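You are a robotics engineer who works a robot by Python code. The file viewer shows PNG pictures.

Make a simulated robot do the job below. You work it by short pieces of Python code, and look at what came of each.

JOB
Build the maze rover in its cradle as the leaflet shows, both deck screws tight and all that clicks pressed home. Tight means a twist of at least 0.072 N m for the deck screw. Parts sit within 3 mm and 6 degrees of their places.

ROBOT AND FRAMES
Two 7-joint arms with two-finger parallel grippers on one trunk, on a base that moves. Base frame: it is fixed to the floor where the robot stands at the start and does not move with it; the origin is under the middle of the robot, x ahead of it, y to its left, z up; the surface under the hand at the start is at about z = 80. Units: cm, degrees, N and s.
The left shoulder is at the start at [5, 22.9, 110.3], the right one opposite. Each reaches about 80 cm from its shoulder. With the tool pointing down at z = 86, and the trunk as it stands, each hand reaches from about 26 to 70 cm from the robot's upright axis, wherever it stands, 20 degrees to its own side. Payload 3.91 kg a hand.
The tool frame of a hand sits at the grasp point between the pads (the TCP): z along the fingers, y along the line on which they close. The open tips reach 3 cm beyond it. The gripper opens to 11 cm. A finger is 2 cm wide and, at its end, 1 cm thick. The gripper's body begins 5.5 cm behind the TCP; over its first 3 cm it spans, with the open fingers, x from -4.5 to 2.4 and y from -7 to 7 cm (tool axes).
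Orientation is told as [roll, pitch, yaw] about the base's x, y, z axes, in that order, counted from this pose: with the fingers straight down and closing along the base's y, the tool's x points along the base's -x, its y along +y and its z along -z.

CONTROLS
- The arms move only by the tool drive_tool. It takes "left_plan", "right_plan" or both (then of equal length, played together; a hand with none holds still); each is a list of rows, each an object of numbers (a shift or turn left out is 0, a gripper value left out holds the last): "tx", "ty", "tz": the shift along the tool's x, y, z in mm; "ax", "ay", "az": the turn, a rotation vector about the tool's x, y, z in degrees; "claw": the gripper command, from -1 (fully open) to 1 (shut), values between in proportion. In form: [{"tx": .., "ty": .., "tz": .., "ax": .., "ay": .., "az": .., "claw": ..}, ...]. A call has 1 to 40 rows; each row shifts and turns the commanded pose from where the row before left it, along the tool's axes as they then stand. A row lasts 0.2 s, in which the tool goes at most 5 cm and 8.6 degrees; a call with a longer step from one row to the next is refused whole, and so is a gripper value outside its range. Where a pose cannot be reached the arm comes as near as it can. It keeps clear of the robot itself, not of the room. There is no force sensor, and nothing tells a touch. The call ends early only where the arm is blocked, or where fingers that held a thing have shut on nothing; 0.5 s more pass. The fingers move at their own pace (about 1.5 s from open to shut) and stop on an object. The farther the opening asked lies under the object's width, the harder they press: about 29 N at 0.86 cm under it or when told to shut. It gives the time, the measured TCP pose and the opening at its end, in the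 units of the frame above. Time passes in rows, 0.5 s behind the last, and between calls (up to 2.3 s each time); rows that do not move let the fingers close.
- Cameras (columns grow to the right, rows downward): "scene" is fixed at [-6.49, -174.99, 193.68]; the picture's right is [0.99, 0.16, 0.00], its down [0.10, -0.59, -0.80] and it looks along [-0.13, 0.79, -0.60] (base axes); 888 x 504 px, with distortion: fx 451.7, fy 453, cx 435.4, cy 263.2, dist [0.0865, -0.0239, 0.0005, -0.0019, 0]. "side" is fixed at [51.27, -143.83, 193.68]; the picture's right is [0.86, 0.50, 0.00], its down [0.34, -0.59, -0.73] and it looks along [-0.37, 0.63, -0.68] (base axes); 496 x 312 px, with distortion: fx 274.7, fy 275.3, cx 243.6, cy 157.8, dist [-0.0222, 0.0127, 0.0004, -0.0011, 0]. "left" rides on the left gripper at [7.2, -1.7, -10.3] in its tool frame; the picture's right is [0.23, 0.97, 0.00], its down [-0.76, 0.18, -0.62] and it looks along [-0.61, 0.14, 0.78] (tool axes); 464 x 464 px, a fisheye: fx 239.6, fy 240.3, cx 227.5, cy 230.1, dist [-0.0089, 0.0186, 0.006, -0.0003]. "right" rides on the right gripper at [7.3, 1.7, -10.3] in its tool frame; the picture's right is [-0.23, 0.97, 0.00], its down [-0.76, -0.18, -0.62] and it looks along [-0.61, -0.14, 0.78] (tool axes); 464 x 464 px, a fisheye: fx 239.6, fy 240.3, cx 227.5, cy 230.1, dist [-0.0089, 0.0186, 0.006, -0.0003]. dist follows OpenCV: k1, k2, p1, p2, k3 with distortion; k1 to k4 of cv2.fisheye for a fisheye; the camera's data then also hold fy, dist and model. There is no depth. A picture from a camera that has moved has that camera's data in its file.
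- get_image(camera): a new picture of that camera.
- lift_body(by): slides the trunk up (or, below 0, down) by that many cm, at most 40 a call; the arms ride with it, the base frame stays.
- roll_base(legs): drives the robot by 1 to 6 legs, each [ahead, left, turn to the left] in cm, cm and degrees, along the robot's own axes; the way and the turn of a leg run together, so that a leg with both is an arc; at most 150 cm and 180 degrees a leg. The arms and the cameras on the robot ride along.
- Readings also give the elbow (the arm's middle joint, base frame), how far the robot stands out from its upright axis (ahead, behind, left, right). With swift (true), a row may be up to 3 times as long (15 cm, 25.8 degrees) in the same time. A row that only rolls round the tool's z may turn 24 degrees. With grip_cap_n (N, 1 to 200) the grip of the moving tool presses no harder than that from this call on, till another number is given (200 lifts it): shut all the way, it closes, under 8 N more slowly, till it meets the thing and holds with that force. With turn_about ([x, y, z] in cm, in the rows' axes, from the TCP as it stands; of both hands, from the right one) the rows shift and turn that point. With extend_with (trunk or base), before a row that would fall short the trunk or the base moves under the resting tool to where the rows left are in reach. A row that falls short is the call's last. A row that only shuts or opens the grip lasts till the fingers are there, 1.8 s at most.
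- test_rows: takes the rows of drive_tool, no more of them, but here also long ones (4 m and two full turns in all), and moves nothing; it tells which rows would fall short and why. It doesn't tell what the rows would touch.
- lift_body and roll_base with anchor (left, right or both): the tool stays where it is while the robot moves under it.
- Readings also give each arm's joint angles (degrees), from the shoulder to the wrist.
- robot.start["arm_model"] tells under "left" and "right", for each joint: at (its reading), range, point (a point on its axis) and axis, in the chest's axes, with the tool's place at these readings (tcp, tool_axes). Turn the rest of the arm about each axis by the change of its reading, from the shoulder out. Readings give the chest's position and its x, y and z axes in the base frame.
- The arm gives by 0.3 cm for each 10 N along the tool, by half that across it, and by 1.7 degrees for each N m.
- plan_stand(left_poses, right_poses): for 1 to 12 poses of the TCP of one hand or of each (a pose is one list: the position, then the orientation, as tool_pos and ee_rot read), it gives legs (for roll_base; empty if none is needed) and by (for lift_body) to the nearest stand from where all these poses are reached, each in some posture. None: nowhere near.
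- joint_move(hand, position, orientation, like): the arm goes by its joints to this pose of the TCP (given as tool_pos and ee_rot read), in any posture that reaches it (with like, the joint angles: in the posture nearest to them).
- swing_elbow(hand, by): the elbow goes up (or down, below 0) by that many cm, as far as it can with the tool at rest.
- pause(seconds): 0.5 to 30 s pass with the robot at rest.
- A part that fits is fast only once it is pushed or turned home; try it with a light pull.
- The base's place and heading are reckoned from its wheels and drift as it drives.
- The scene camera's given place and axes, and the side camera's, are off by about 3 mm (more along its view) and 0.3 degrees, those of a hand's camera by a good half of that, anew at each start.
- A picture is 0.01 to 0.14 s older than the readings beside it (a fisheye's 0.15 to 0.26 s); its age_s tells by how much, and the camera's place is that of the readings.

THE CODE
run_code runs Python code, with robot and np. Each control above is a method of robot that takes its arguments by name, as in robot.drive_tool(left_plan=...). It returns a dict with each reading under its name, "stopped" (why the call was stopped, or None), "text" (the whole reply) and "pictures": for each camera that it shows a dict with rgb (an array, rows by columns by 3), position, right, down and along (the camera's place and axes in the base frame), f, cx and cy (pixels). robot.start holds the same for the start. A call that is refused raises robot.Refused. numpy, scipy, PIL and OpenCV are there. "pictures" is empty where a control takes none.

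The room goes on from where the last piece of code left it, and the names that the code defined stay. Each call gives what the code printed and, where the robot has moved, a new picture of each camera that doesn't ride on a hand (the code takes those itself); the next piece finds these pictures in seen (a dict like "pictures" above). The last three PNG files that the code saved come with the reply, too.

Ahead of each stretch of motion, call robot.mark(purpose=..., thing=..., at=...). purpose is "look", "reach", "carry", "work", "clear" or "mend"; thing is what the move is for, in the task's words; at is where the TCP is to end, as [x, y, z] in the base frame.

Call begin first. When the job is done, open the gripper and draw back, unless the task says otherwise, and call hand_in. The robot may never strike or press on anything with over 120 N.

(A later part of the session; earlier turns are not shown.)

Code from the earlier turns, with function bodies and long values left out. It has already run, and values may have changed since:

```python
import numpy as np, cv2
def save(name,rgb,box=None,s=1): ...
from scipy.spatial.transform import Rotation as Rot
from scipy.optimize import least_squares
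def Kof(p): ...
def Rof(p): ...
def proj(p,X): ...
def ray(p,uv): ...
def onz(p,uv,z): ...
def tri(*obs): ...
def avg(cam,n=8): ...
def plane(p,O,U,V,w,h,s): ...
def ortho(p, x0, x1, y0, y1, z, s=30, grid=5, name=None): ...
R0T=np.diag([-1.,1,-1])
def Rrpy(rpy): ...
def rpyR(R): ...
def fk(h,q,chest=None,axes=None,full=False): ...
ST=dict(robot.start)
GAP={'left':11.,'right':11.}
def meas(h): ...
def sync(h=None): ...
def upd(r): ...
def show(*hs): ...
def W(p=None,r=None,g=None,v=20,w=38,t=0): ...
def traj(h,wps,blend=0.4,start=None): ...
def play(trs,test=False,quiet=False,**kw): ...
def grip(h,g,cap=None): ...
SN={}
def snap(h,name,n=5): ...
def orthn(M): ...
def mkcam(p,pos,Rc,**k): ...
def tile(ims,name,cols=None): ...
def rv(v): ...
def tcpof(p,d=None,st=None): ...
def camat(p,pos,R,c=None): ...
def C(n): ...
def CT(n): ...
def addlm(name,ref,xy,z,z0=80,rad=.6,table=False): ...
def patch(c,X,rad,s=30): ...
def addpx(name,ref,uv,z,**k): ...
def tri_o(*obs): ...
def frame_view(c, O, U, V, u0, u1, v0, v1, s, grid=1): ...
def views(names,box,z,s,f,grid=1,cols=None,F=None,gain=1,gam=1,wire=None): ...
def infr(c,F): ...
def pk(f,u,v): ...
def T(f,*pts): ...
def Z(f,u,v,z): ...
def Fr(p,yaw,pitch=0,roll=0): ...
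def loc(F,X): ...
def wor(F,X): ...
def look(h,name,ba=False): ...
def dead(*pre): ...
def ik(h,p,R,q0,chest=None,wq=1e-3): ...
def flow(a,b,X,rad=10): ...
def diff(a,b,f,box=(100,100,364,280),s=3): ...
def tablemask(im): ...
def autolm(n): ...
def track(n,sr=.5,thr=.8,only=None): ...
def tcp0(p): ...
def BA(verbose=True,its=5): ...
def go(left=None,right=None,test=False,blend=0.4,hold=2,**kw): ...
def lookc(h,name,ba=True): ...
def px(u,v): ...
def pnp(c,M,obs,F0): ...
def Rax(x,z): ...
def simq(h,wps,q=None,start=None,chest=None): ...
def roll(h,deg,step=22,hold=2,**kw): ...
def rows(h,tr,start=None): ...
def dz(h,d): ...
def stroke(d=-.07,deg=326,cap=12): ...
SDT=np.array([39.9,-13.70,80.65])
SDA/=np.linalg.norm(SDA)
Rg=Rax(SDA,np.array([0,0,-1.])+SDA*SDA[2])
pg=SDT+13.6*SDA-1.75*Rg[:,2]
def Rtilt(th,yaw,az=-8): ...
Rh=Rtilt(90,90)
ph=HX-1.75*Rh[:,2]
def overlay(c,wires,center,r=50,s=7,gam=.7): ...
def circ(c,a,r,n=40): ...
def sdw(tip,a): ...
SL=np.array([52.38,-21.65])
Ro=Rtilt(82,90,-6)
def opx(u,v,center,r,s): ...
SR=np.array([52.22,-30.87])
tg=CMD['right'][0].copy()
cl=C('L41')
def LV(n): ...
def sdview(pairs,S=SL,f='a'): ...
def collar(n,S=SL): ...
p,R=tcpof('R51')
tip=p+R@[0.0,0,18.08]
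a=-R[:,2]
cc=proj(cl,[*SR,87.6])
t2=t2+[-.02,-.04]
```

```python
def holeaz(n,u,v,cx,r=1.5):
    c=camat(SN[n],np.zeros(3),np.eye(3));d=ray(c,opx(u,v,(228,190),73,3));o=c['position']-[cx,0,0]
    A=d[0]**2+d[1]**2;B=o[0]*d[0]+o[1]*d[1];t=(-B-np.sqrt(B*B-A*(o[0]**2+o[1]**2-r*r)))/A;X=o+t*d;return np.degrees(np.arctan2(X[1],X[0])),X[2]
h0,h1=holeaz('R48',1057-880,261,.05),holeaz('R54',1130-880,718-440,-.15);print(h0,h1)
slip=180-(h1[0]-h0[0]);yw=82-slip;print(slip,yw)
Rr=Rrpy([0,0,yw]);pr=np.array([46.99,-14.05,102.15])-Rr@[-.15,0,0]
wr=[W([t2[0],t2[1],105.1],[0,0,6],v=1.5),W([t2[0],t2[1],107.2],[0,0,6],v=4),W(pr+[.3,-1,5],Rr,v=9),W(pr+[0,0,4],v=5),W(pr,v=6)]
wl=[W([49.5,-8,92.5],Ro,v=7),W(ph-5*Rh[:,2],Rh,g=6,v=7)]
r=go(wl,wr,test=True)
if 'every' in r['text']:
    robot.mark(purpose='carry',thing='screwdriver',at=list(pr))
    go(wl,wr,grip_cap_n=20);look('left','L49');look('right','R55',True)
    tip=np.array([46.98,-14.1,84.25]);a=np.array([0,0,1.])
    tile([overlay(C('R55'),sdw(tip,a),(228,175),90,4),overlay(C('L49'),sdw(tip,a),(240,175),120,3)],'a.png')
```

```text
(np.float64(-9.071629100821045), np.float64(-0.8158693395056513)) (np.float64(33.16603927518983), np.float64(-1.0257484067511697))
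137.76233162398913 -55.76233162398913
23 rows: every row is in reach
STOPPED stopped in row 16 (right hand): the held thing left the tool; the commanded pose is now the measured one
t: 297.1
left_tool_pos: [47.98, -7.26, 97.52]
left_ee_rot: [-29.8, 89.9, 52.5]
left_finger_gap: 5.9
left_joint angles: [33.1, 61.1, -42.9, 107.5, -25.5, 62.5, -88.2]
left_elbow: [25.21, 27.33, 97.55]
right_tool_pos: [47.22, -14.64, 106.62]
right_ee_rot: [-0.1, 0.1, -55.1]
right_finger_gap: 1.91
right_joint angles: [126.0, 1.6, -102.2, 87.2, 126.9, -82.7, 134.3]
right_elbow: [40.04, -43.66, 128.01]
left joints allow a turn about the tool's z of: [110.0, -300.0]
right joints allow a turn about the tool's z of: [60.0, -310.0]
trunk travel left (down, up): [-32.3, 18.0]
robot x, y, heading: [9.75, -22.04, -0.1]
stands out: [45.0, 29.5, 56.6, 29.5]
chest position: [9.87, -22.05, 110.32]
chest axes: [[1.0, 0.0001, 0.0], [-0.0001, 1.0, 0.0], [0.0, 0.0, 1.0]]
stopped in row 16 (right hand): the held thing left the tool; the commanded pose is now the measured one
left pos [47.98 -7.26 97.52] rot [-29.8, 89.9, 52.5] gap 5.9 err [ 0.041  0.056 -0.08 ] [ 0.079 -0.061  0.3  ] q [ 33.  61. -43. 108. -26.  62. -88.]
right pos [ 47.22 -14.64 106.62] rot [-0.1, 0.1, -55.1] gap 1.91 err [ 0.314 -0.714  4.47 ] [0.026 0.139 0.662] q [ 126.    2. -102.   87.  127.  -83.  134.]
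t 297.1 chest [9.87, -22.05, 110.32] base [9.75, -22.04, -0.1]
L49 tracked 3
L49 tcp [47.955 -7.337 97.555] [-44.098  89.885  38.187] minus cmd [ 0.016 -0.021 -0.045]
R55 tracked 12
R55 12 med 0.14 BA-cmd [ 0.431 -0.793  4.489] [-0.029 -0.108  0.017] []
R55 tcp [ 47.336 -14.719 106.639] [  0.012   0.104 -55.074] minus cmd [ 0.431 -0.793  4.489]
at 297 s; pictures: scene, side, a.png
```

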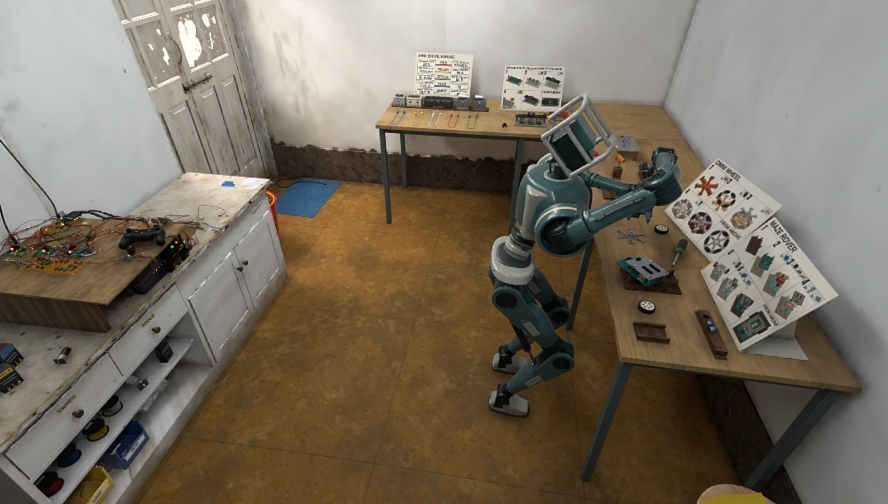

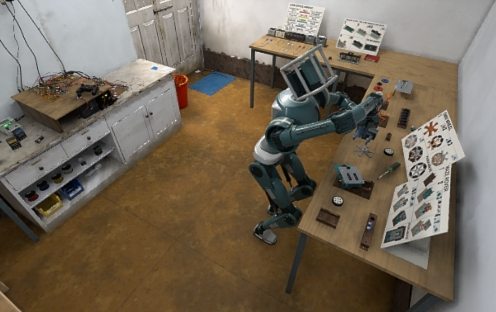

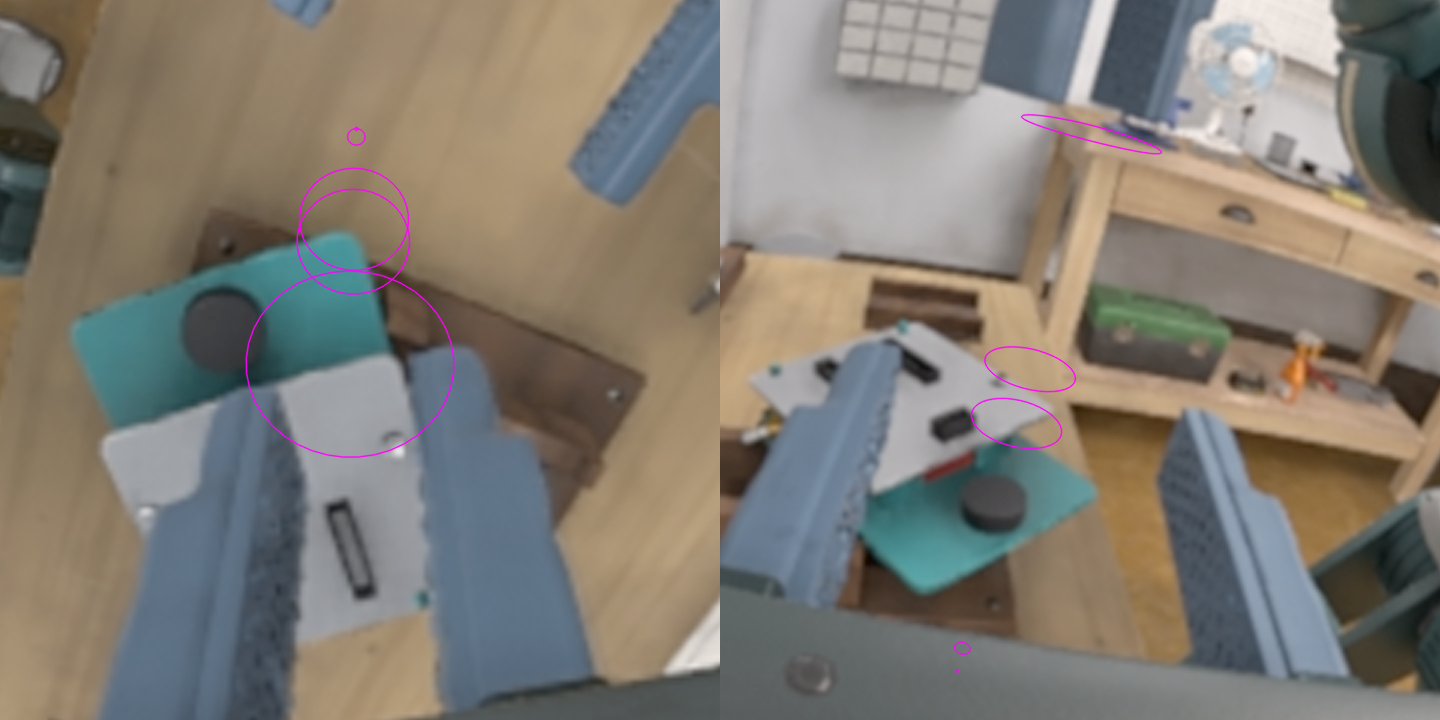

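```python
upd(robot.pause(seconds=3));sync();GAP['left']=ST['left_finger_gap'];GAP['right']=0;show()
look('left','L50');look('right','R56',True)
S=avg('scene',6);D=avg('side',6)
tile([cv2.resize(S['rgb'][200:340,590:750],None,fx=5,fy=5,interpolation=cv2.INTER_CUBIC),cv2.resize(D['rgb'][135:228,315:421],None,fx=7.5,fy=7.5,interpolation=cv2.INTER_CUBIC)],'c.png')
save('a.png',SN['L50']['rgb'],None,2);save('b.png',SN['R56']['rgb'],None,2)
```

```text
left pos [47.97 -7.26 97.52] rot [-34.6, 89.8, 47.6] gap 5.9 err [0. 0. 0.] [0. 0. 0.] q [ 33.  61. -43. 108. -26.  62. -88.]
right pos [ 47.21 -14.64 106.63] rot [-0.1, 0.1, -55.1] gap 0.0 err [0. 0. 0.] [0. 0. 0.] q [ 126.    2. -102.   87.  127.  -83.  134.]
t 300.7 chest [9.87, -22.05, 110.32] base [9.75, -22.04, -0.1]
L50 tracked 4
L50 tcp [47.969 -7.3   97.505] [-44.463  89.83   37.774] minus cmd [-0.001 -0.04  -0.015]
R56 tracked 12
R56 12 med 0.14 BA-cmd [ 0.101 -0.073  0.012] [-0.018 -0.148 -0.023] []
R56 tcp [ 47.311 -14.713 106.642] [  0.036   0.088 -55.108] minus cmd [ 0.101 -0.073  0.012]
at 301 s; pictures: scene, side, c.png, a.png, b.png
```

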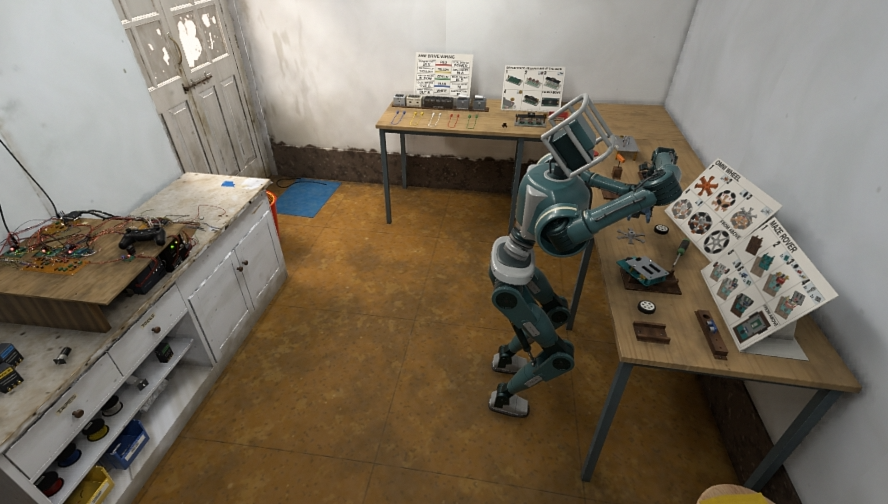

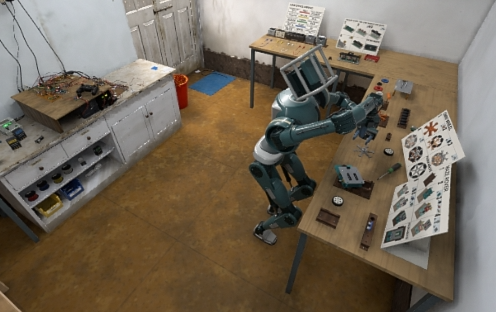

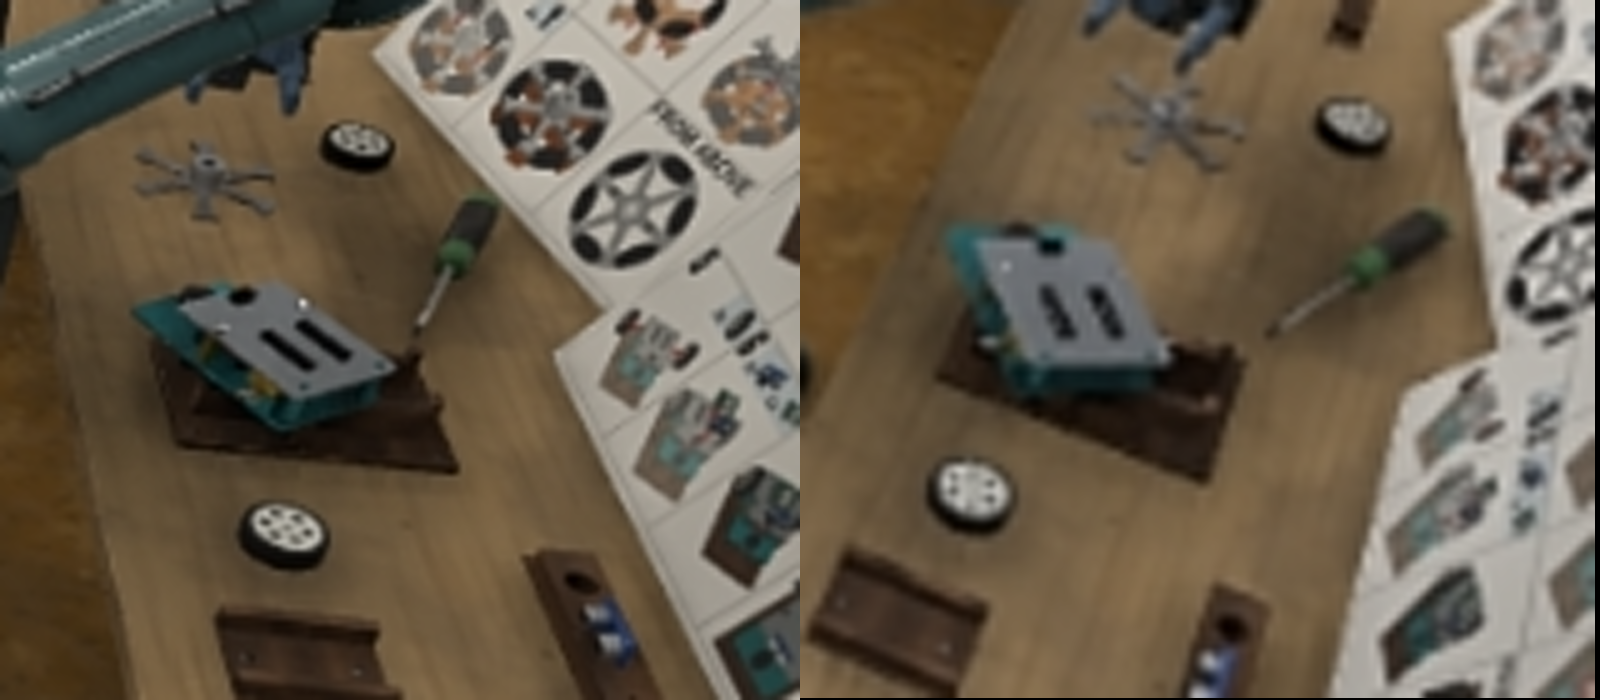

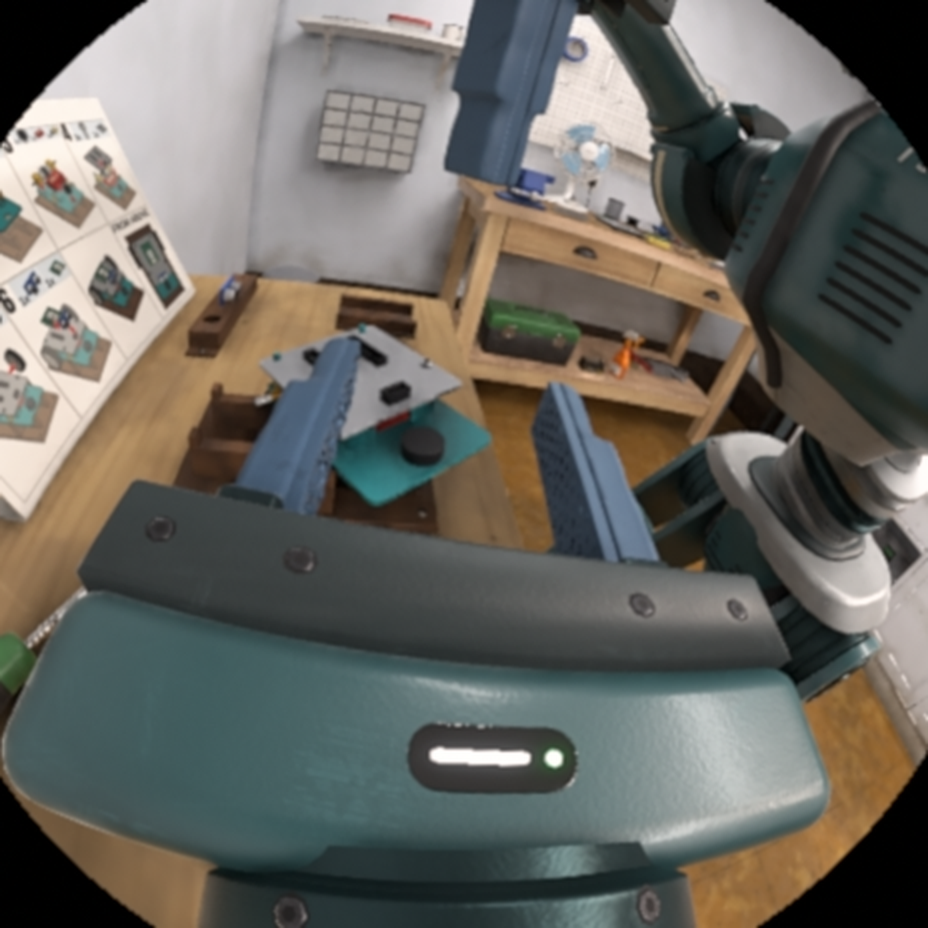

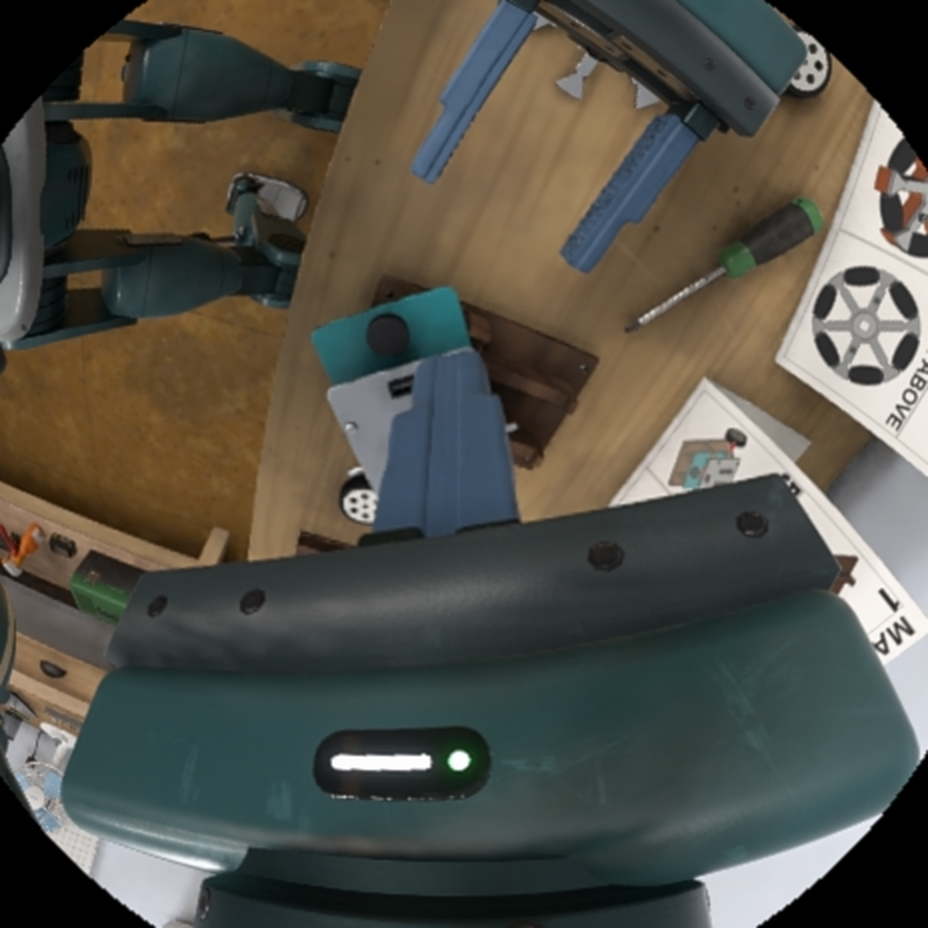

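```python
RM=dict(cas=(-5.68,0,.88),sL=(-.555,4.61,3.05),sR=(-.555,-4.61,3.05),pL=(6.93,4,3.08),pR=(6.93,-4,3.08),sock=(-2.72,0,3.5))
def fitF(obs,F0):
    cs={n:C(n) for n,_,_ in obs}
    f=lambda x:np.concatenate([proj(cs[n],wor((F0[0]+x[:3],rv(x[3:])@F0[1]),RM[k] if isinstance(k,str) else k))-uv for n,k,uv in obs])
    s=least_squares(f,np.zeros(6),loss='soft_l1',f_scale=.7);F=(F0[0]+s.x[:3],rv(s.x[3:])@F0[1])
    print('res',np.round(np.linalg.norm(s.fun.reshape(-1,2),axis=1),1),'pos',F[0],'rpy',Rot.from_matrix(F[1]).as_euler('xyz',degrees=True));return F
h2=lambda u,v:np.array([u/2-.5,v/2-.5]);o4=lambda u,v:opx(u,v,(228,175),90,4)
ob=[('R56','cas',h2(386,336)),('R56','sR',h2(351,427)),('L50','cas',h2(423,441)),('L50','sR',h2(428,363)),('L50','pR',h2(361,328)),('L50','pL',h2(277,357)),('L50','sock',h2(396,388)),('R55','sL',o4(393,444)),('R55','pL',o4(423,599)),('R55','sR',o4(147,517)),('R55','cas',o4(224,331))]
FV=fitF(ob,Fr([49,-26,86],-48))
views(['R56'],(58,82,-21,6),81.4,35,'b',grid=1)
def rect(x0,x1,y0,y1,z): return np.array([[x0,y0,z],[x1,y0,z],[x1,y1,z],[x0,y1,z],[x0,y0,z]],float)
RW=[rect(-7.61,7.61,-5.41,5.41,0),rect(-3.95,7.62,-5.41,5.41,2.8),rect(1.28,5.72,1.42,2.35,3.5),rect(1.28,5.72,-1.42,-2.35,3.5),rect(-3.2,-2.24,-.93,.93,3.5),circ(RM['cas'],[0,0,1],1.46)]
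ws=[wor(FV,np.concatenate([np.linspace(a,b,8) for a,b in zip(w[:-1],w[1:])])) for w in RW]
tile([overlay(C('R55'),ws,(215,190),70,5),overlay(C('L50'),ws,(190,205),70,5)],'a.png')
```

```text
res [0.7 1.  1.2 0.4 1.1 0.2 0.9 0.6 0.2 0.8 0.4] pos [ 48.406 -26.528  85.093] rpy [ -6.064   4.037 -53.449]
at 301 s; pictures: b.png, a.png
```

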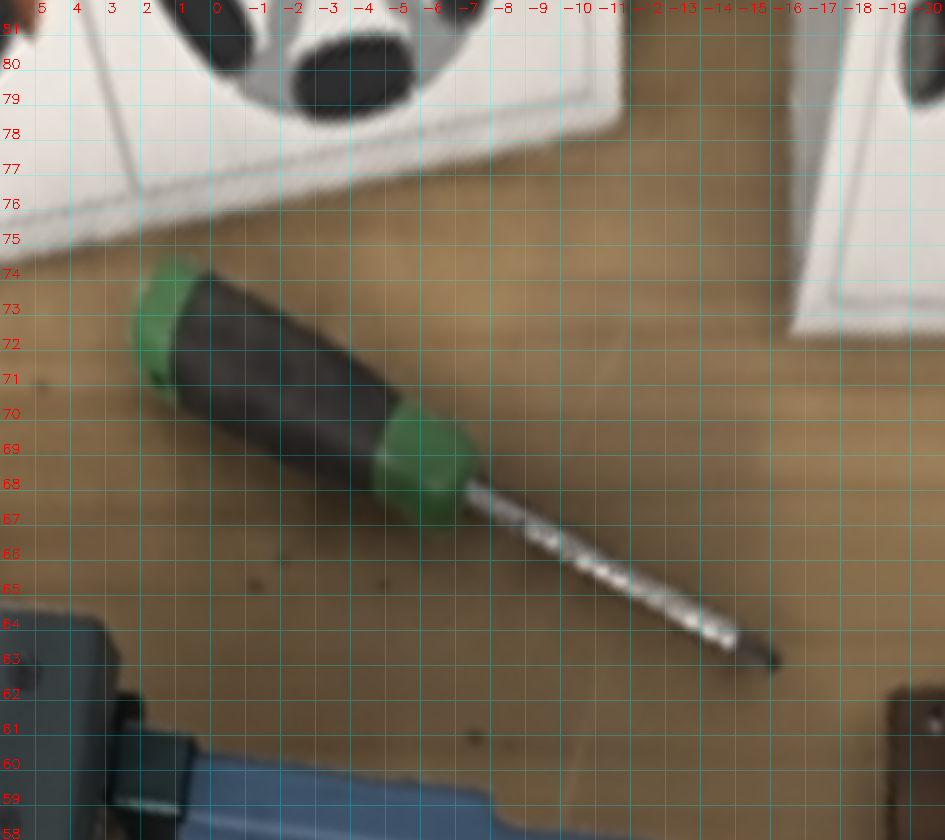

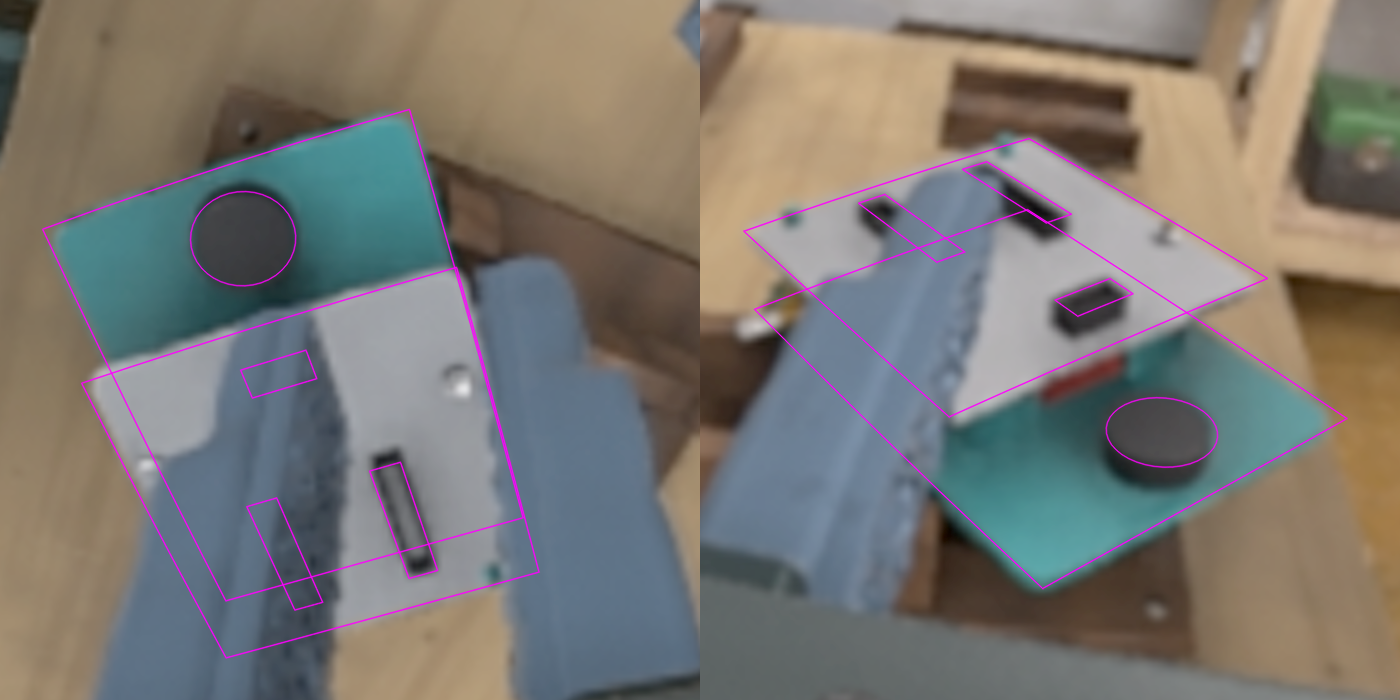

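```python
pv=wor(FV,[2.3,0,9.6]);Rv=FV[1]@R0T
wr=[W(t=.6),W(pv+[-1,3,5],Rv,g=7,v=10),W(pv,v=6)]
wl=[W([52,-5,97],Rtilt(65,125)),W([58,-4.5,96],Rtilt(40,160)),W([64,-4.5,94],Rtilt(15,195)),W([69.6,-4.5,90],[0,0,236],g=5),W([69.9,-4.5,87.6],[0,3.7,241.5],v=5)]
r=go(wl,wr,test=True)
if 'every' in r['text']:
    robot.mark(purpose='mend',thing='maze rover',at=list(wor(FV,[2.3,0,5.9])))
    go(wl,wr);look('left','L51');look('right','R57');BA(['L51','R57'],3)
    views(['R57'],(-9,9,-8,8),2.8,55,'a',F=FV)
    views(['L51'],(58,80,-20,6),81.5,35,'b')
    save('c.png',SN['L51']['rgb'],None,2)
```

```text
30 rows: every row is in reach
left pos [69.87 -4.57 87.42] rot [0.0, 3.6, -118.5] gap 4.96 err [-0.03 -0.07 -0.18] [-0.088  0.048  0.   ] q [ 87.  22. -92.  60. -94.  86.  99.]
right pos [ 51.18 -28.25  94.42] rot [-6.0, 4.1, -53.7] gap 7.02 err [ 0.193  0.057 -0.033] [ 0.089 -0.014 -0.255] q [ 113.   22. -113.  100.  116.  -76.  122.]
t 306.8 chest [9.89, -22.0, 110.65] base [9.75, -22.04, -0.1]
L51 tracked 5
L51 tcp [69.888 -4.546 87.552] [   0.053    3.577 -118.481] minus cmd [-0.012 -0.046 -0.048]
R57 tracked 3
R57 tcp [ 51.057 -28.354  94.437] [ -6.05    4.082 -53.606] minus cmd [ 0.07  -0.047 -0.016]
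L51 5 med 0.21 BA-cmd [-0.102 -0.153  0.036] [-0.014  0.092  0.089] []
R57 3 med 0.06 BA-cmd [ 0.102 -0.015 -0.041] [ 0.038 -0.043 -0.002] []
at 307 s; pictures: scene, side, a.png, b.png, c.png
```

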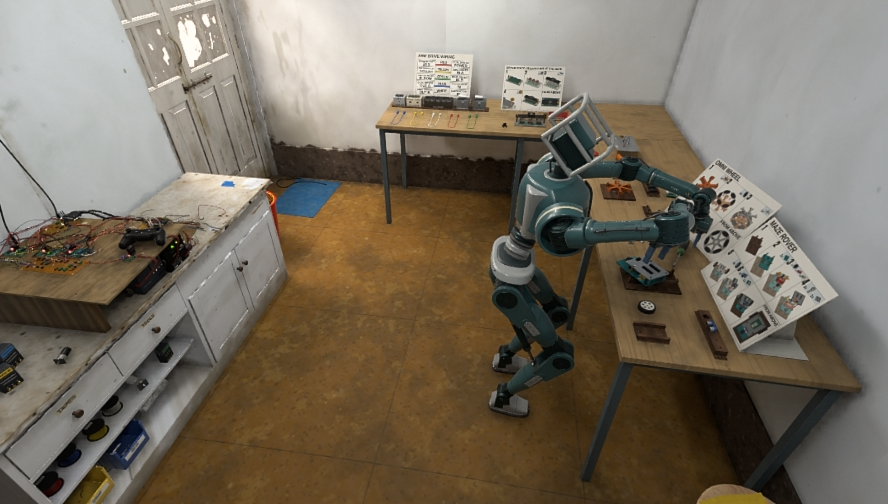

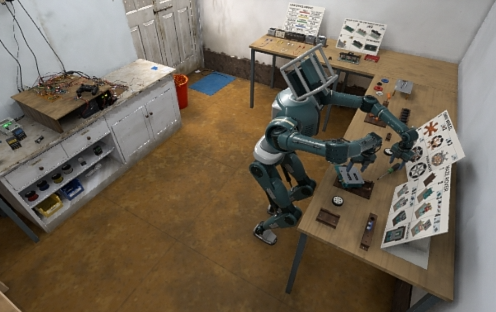

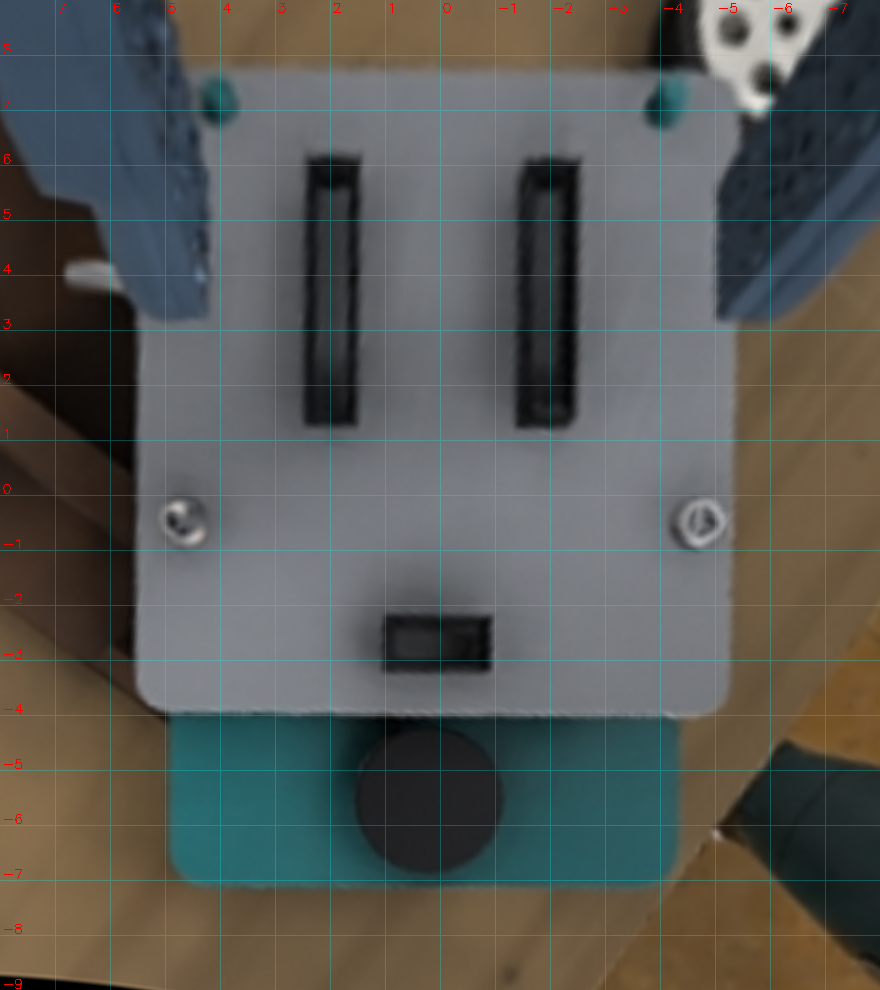

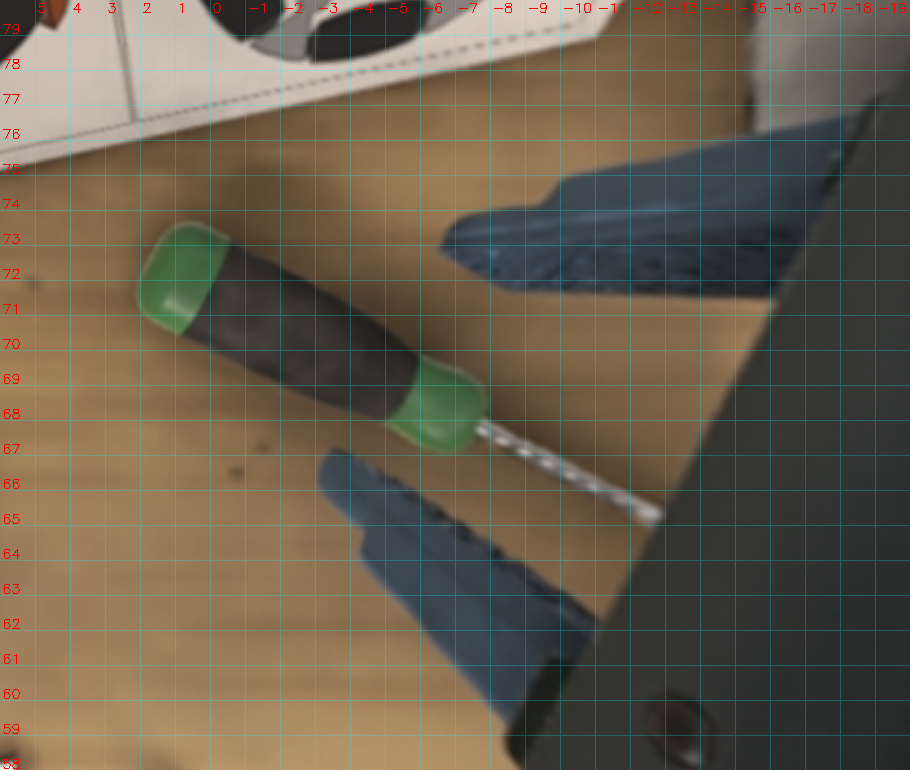

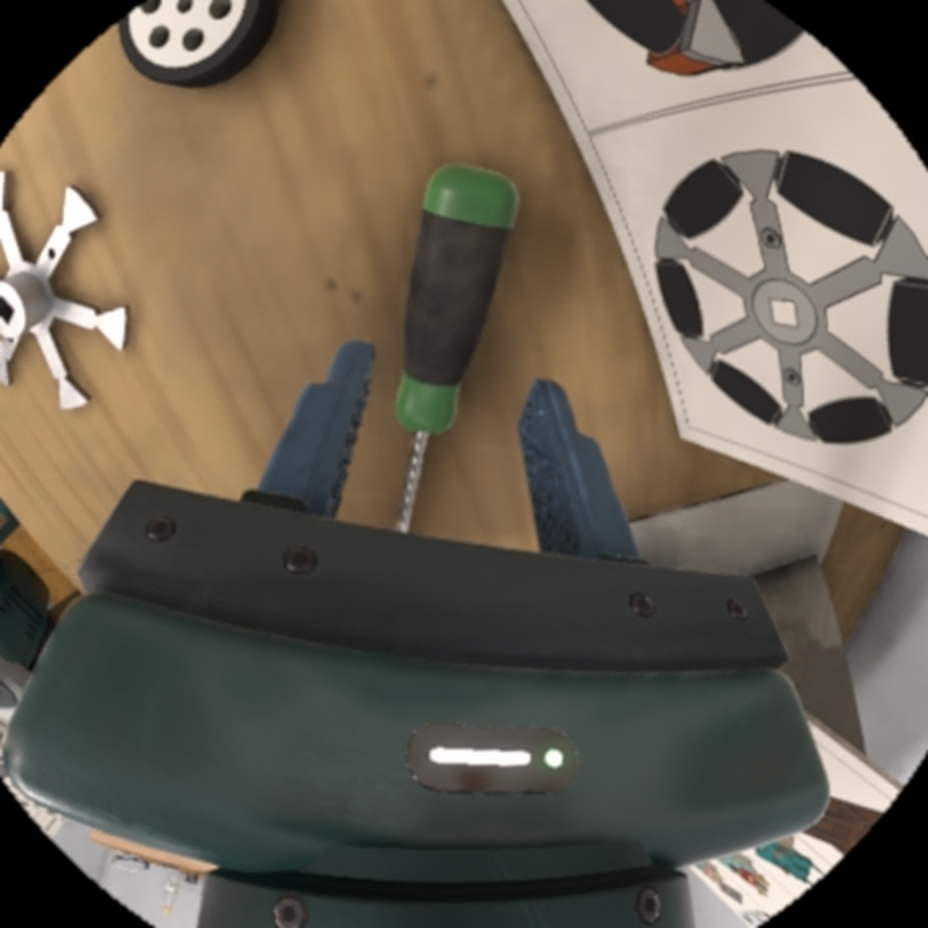

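```python
import inspect
a=robot.get_image(camera='right')['pictures']['right']['rgb'];b=robot.get_image(camera='left')['pictures']['left']['rgb']
tile([cv2.resize(a,None,fx=1.6,fy=1.6,interpolation=cv2.INTER_CUBIC),cv2.resize(b,None,fx=1.6,fy=1.6,interpolation=cv2.INTER_CUBIC)],'a.png')
s=robot.get_image(camera='scene')['pictures']['scene'];save('b.png',s['rgb'],(400,120,800,400),3)
s=robot.get_image(camera='side')['pictures']['side'];save('c.png',s['rgb'],(220,50,496,260),4)
```

```text
at 307 s; pictures: a.png, b.png, c.png
```

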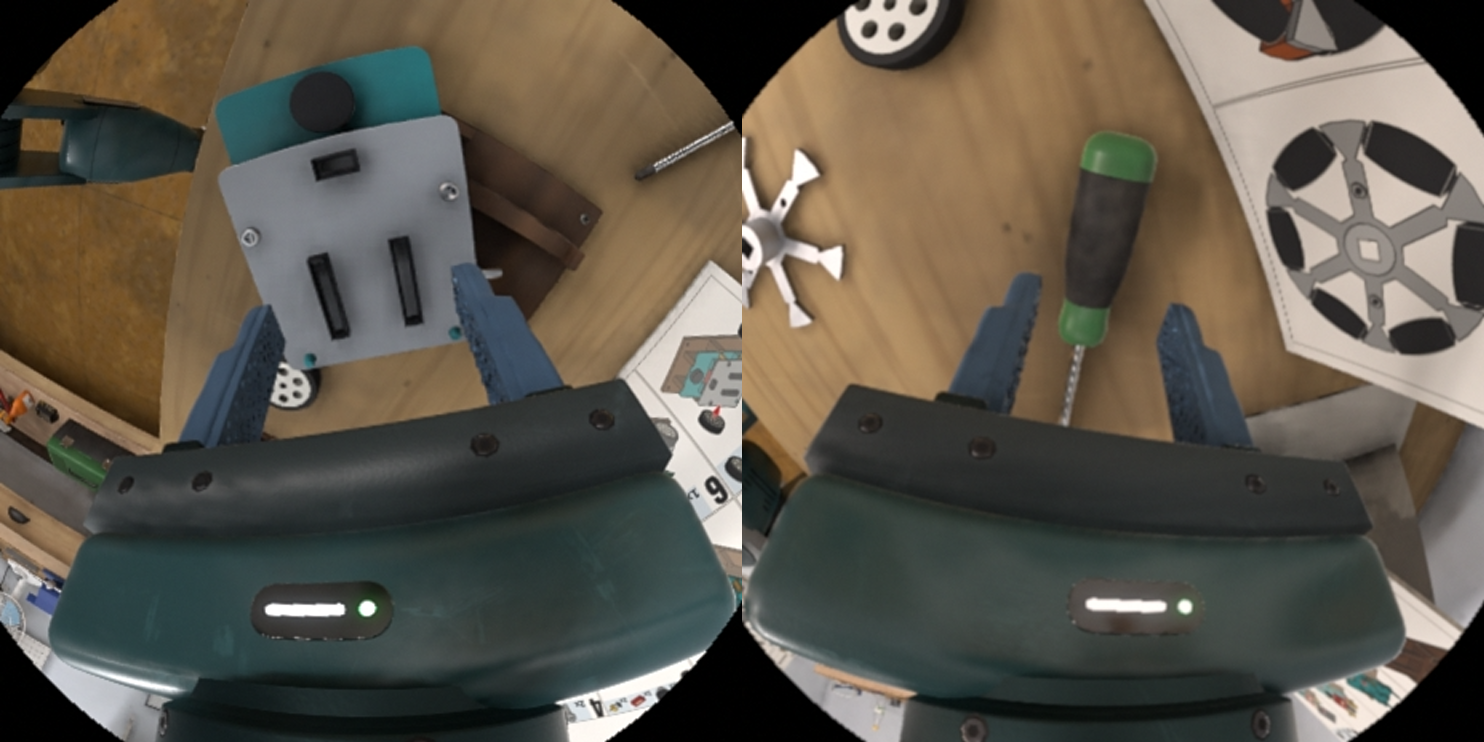

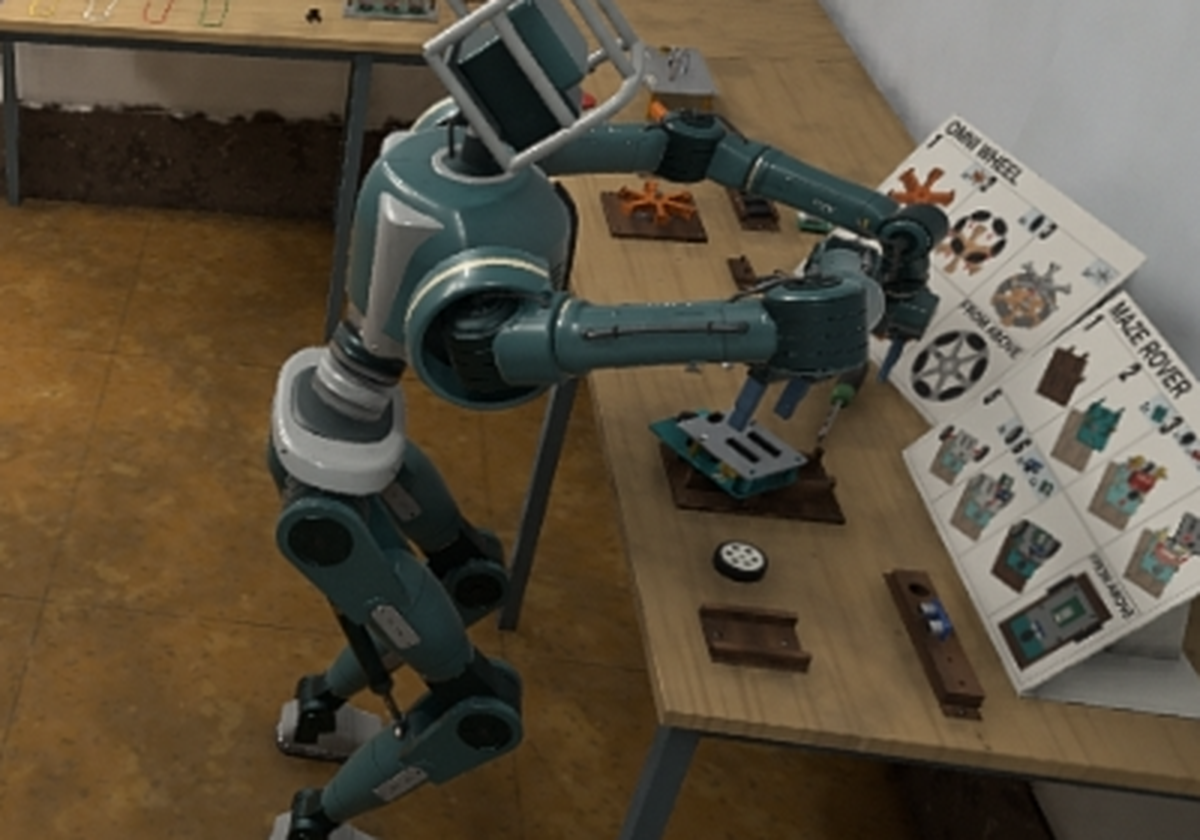

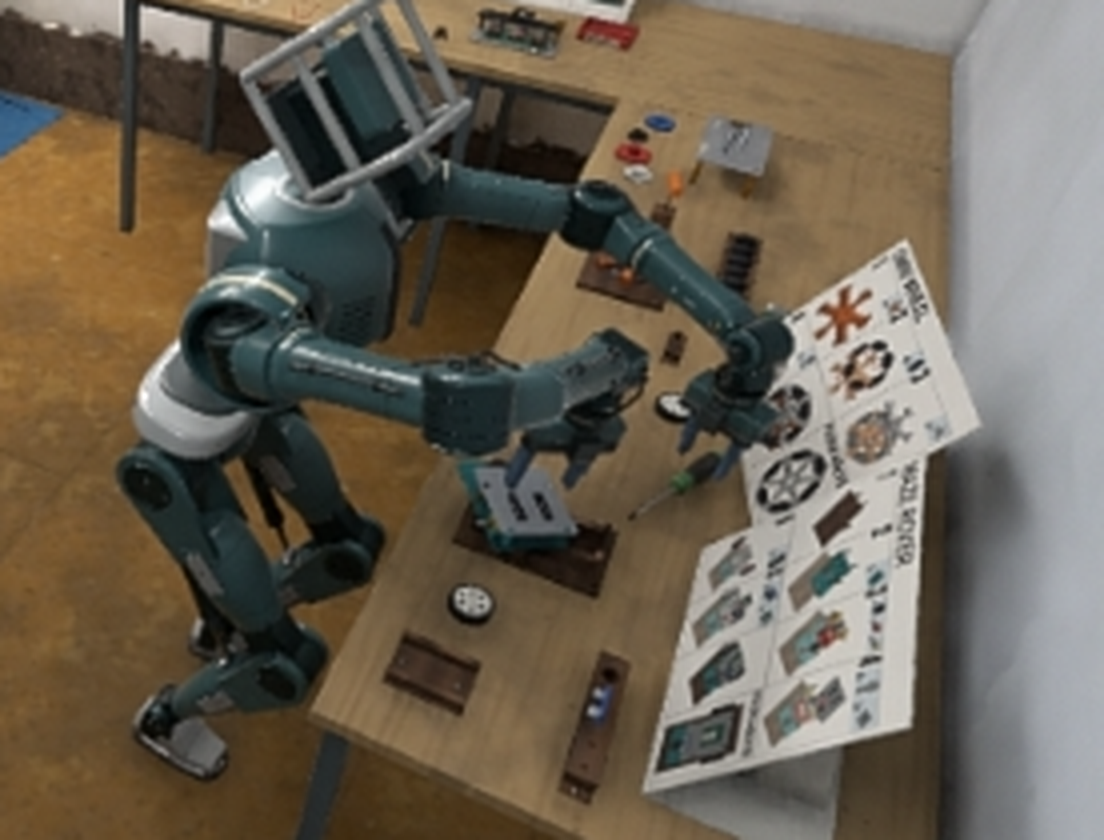

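```python
FS=Fr([63.5,-16.4,81.55],62.0)
views(['L51'],(6,24,-5,5),0,45,'a',F=FS,gam=.7)
views(['R57'],(-5,9,-7,7),3.5,55,'b',F=FV,gam=.7)
print(SDT,SDA,pg,rpyR(Rg), (pg-SDT)@SDA)
```

```text
[ 39.9  -13.7   80.65] [0.996 0.056 0.065] [ 53.336 -12.945  83.281] [   0.       3.728 -176.782] 13.599999999999996
at 307 s; pictures: a.png, b.png
```

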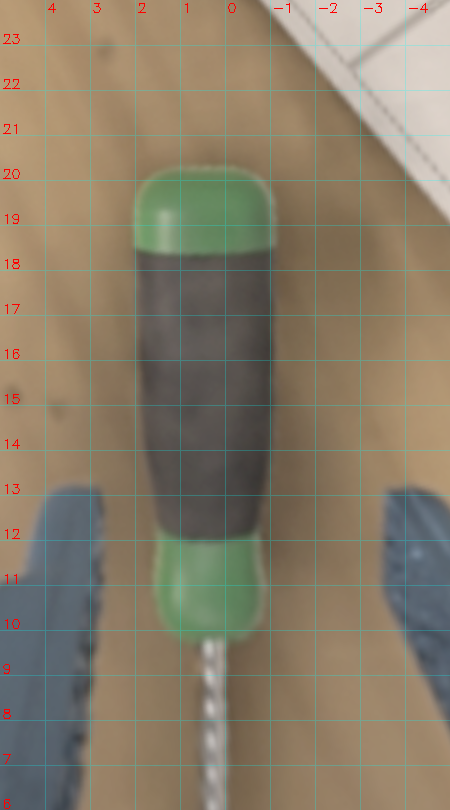

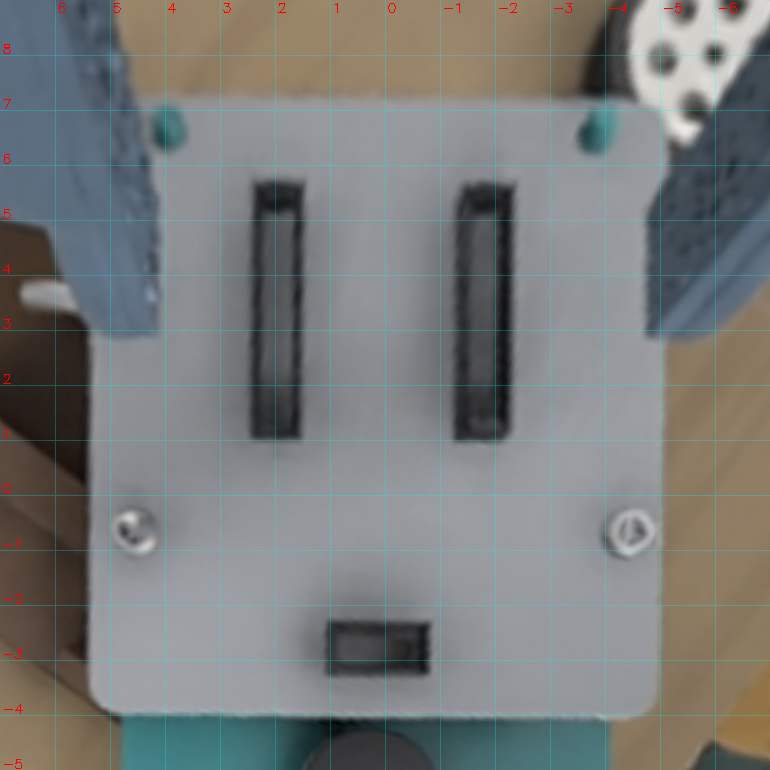

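```python
Rs=Rrpy([0,3.7,242.7]);ps=wor(FS,[13.6,.39,0])-1.75*Rs[:,2]
pv2=wor(FV,[2.3,0.07,5.95]);print(ps,pv2)
robot.mark(purpose='mend',thing='rover lying askew on its cradle, and the fallen screwdriver',at=[float(v) for v in pv2])
go(left=[W(ps,Rs,4.4,v=6)],right=[W(pv2,Rv,5.8,v=5)])
lookc('right','R58');lookc('left','L52')
views(['R58'],(-5,9,-7,7),2.8,55,'b',F=FV,gam=.7)
tile([cv2.resize(SN[n]['rgb'][40:300,90:370],None,fx=2.7,fy=2.7,interpolation=cv2.INTER_CUBIC) for n in('R58','L52')],'a.png')
```

```text
[69.489 -4.309 83.296] [ 50.581 -28.289  90.825]
left pos [69.41 -4.34 83.24] rot [0.0, 3.6, -117.4] gap 4.36 err [-0.079 -0.031 -0.056] [-0.089  0.046 -0.1  ] q [ 83.  22. -93.  59. -96.  82. 100.]
right pos [ 50.7  -28.28  90.68] rot [-6.0, 4.0, -53.6] gap 5.83 err [ 0.119  0.009 -0.145] [ 0.008 -0.074 -0.155] q [ 110.   21. -116.  101.  113.  -72.  124.]
t 308.5 chest [9.71, -22.02, 110.31] base [9.75, -22.04, -0.1]
R58 2 med 0.07 BA-cmd [ 0.103 -0.045 -0.099] [-0.007  0.02  -0.009] []
R58 tcp [ 50.684 -28.334  90.727] [ -5.979   3.961 -53.636]
L52 5 med 0.07 BA-cmd [-0.136 -0.179  0.01 ] [-0.004  0.005  0.018] []
L52 tcp [69.352 -4.488 83.306] [   0.016    3.541 -117.439]
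at 309 s; pictures: scene, side, b.png, a.png
```

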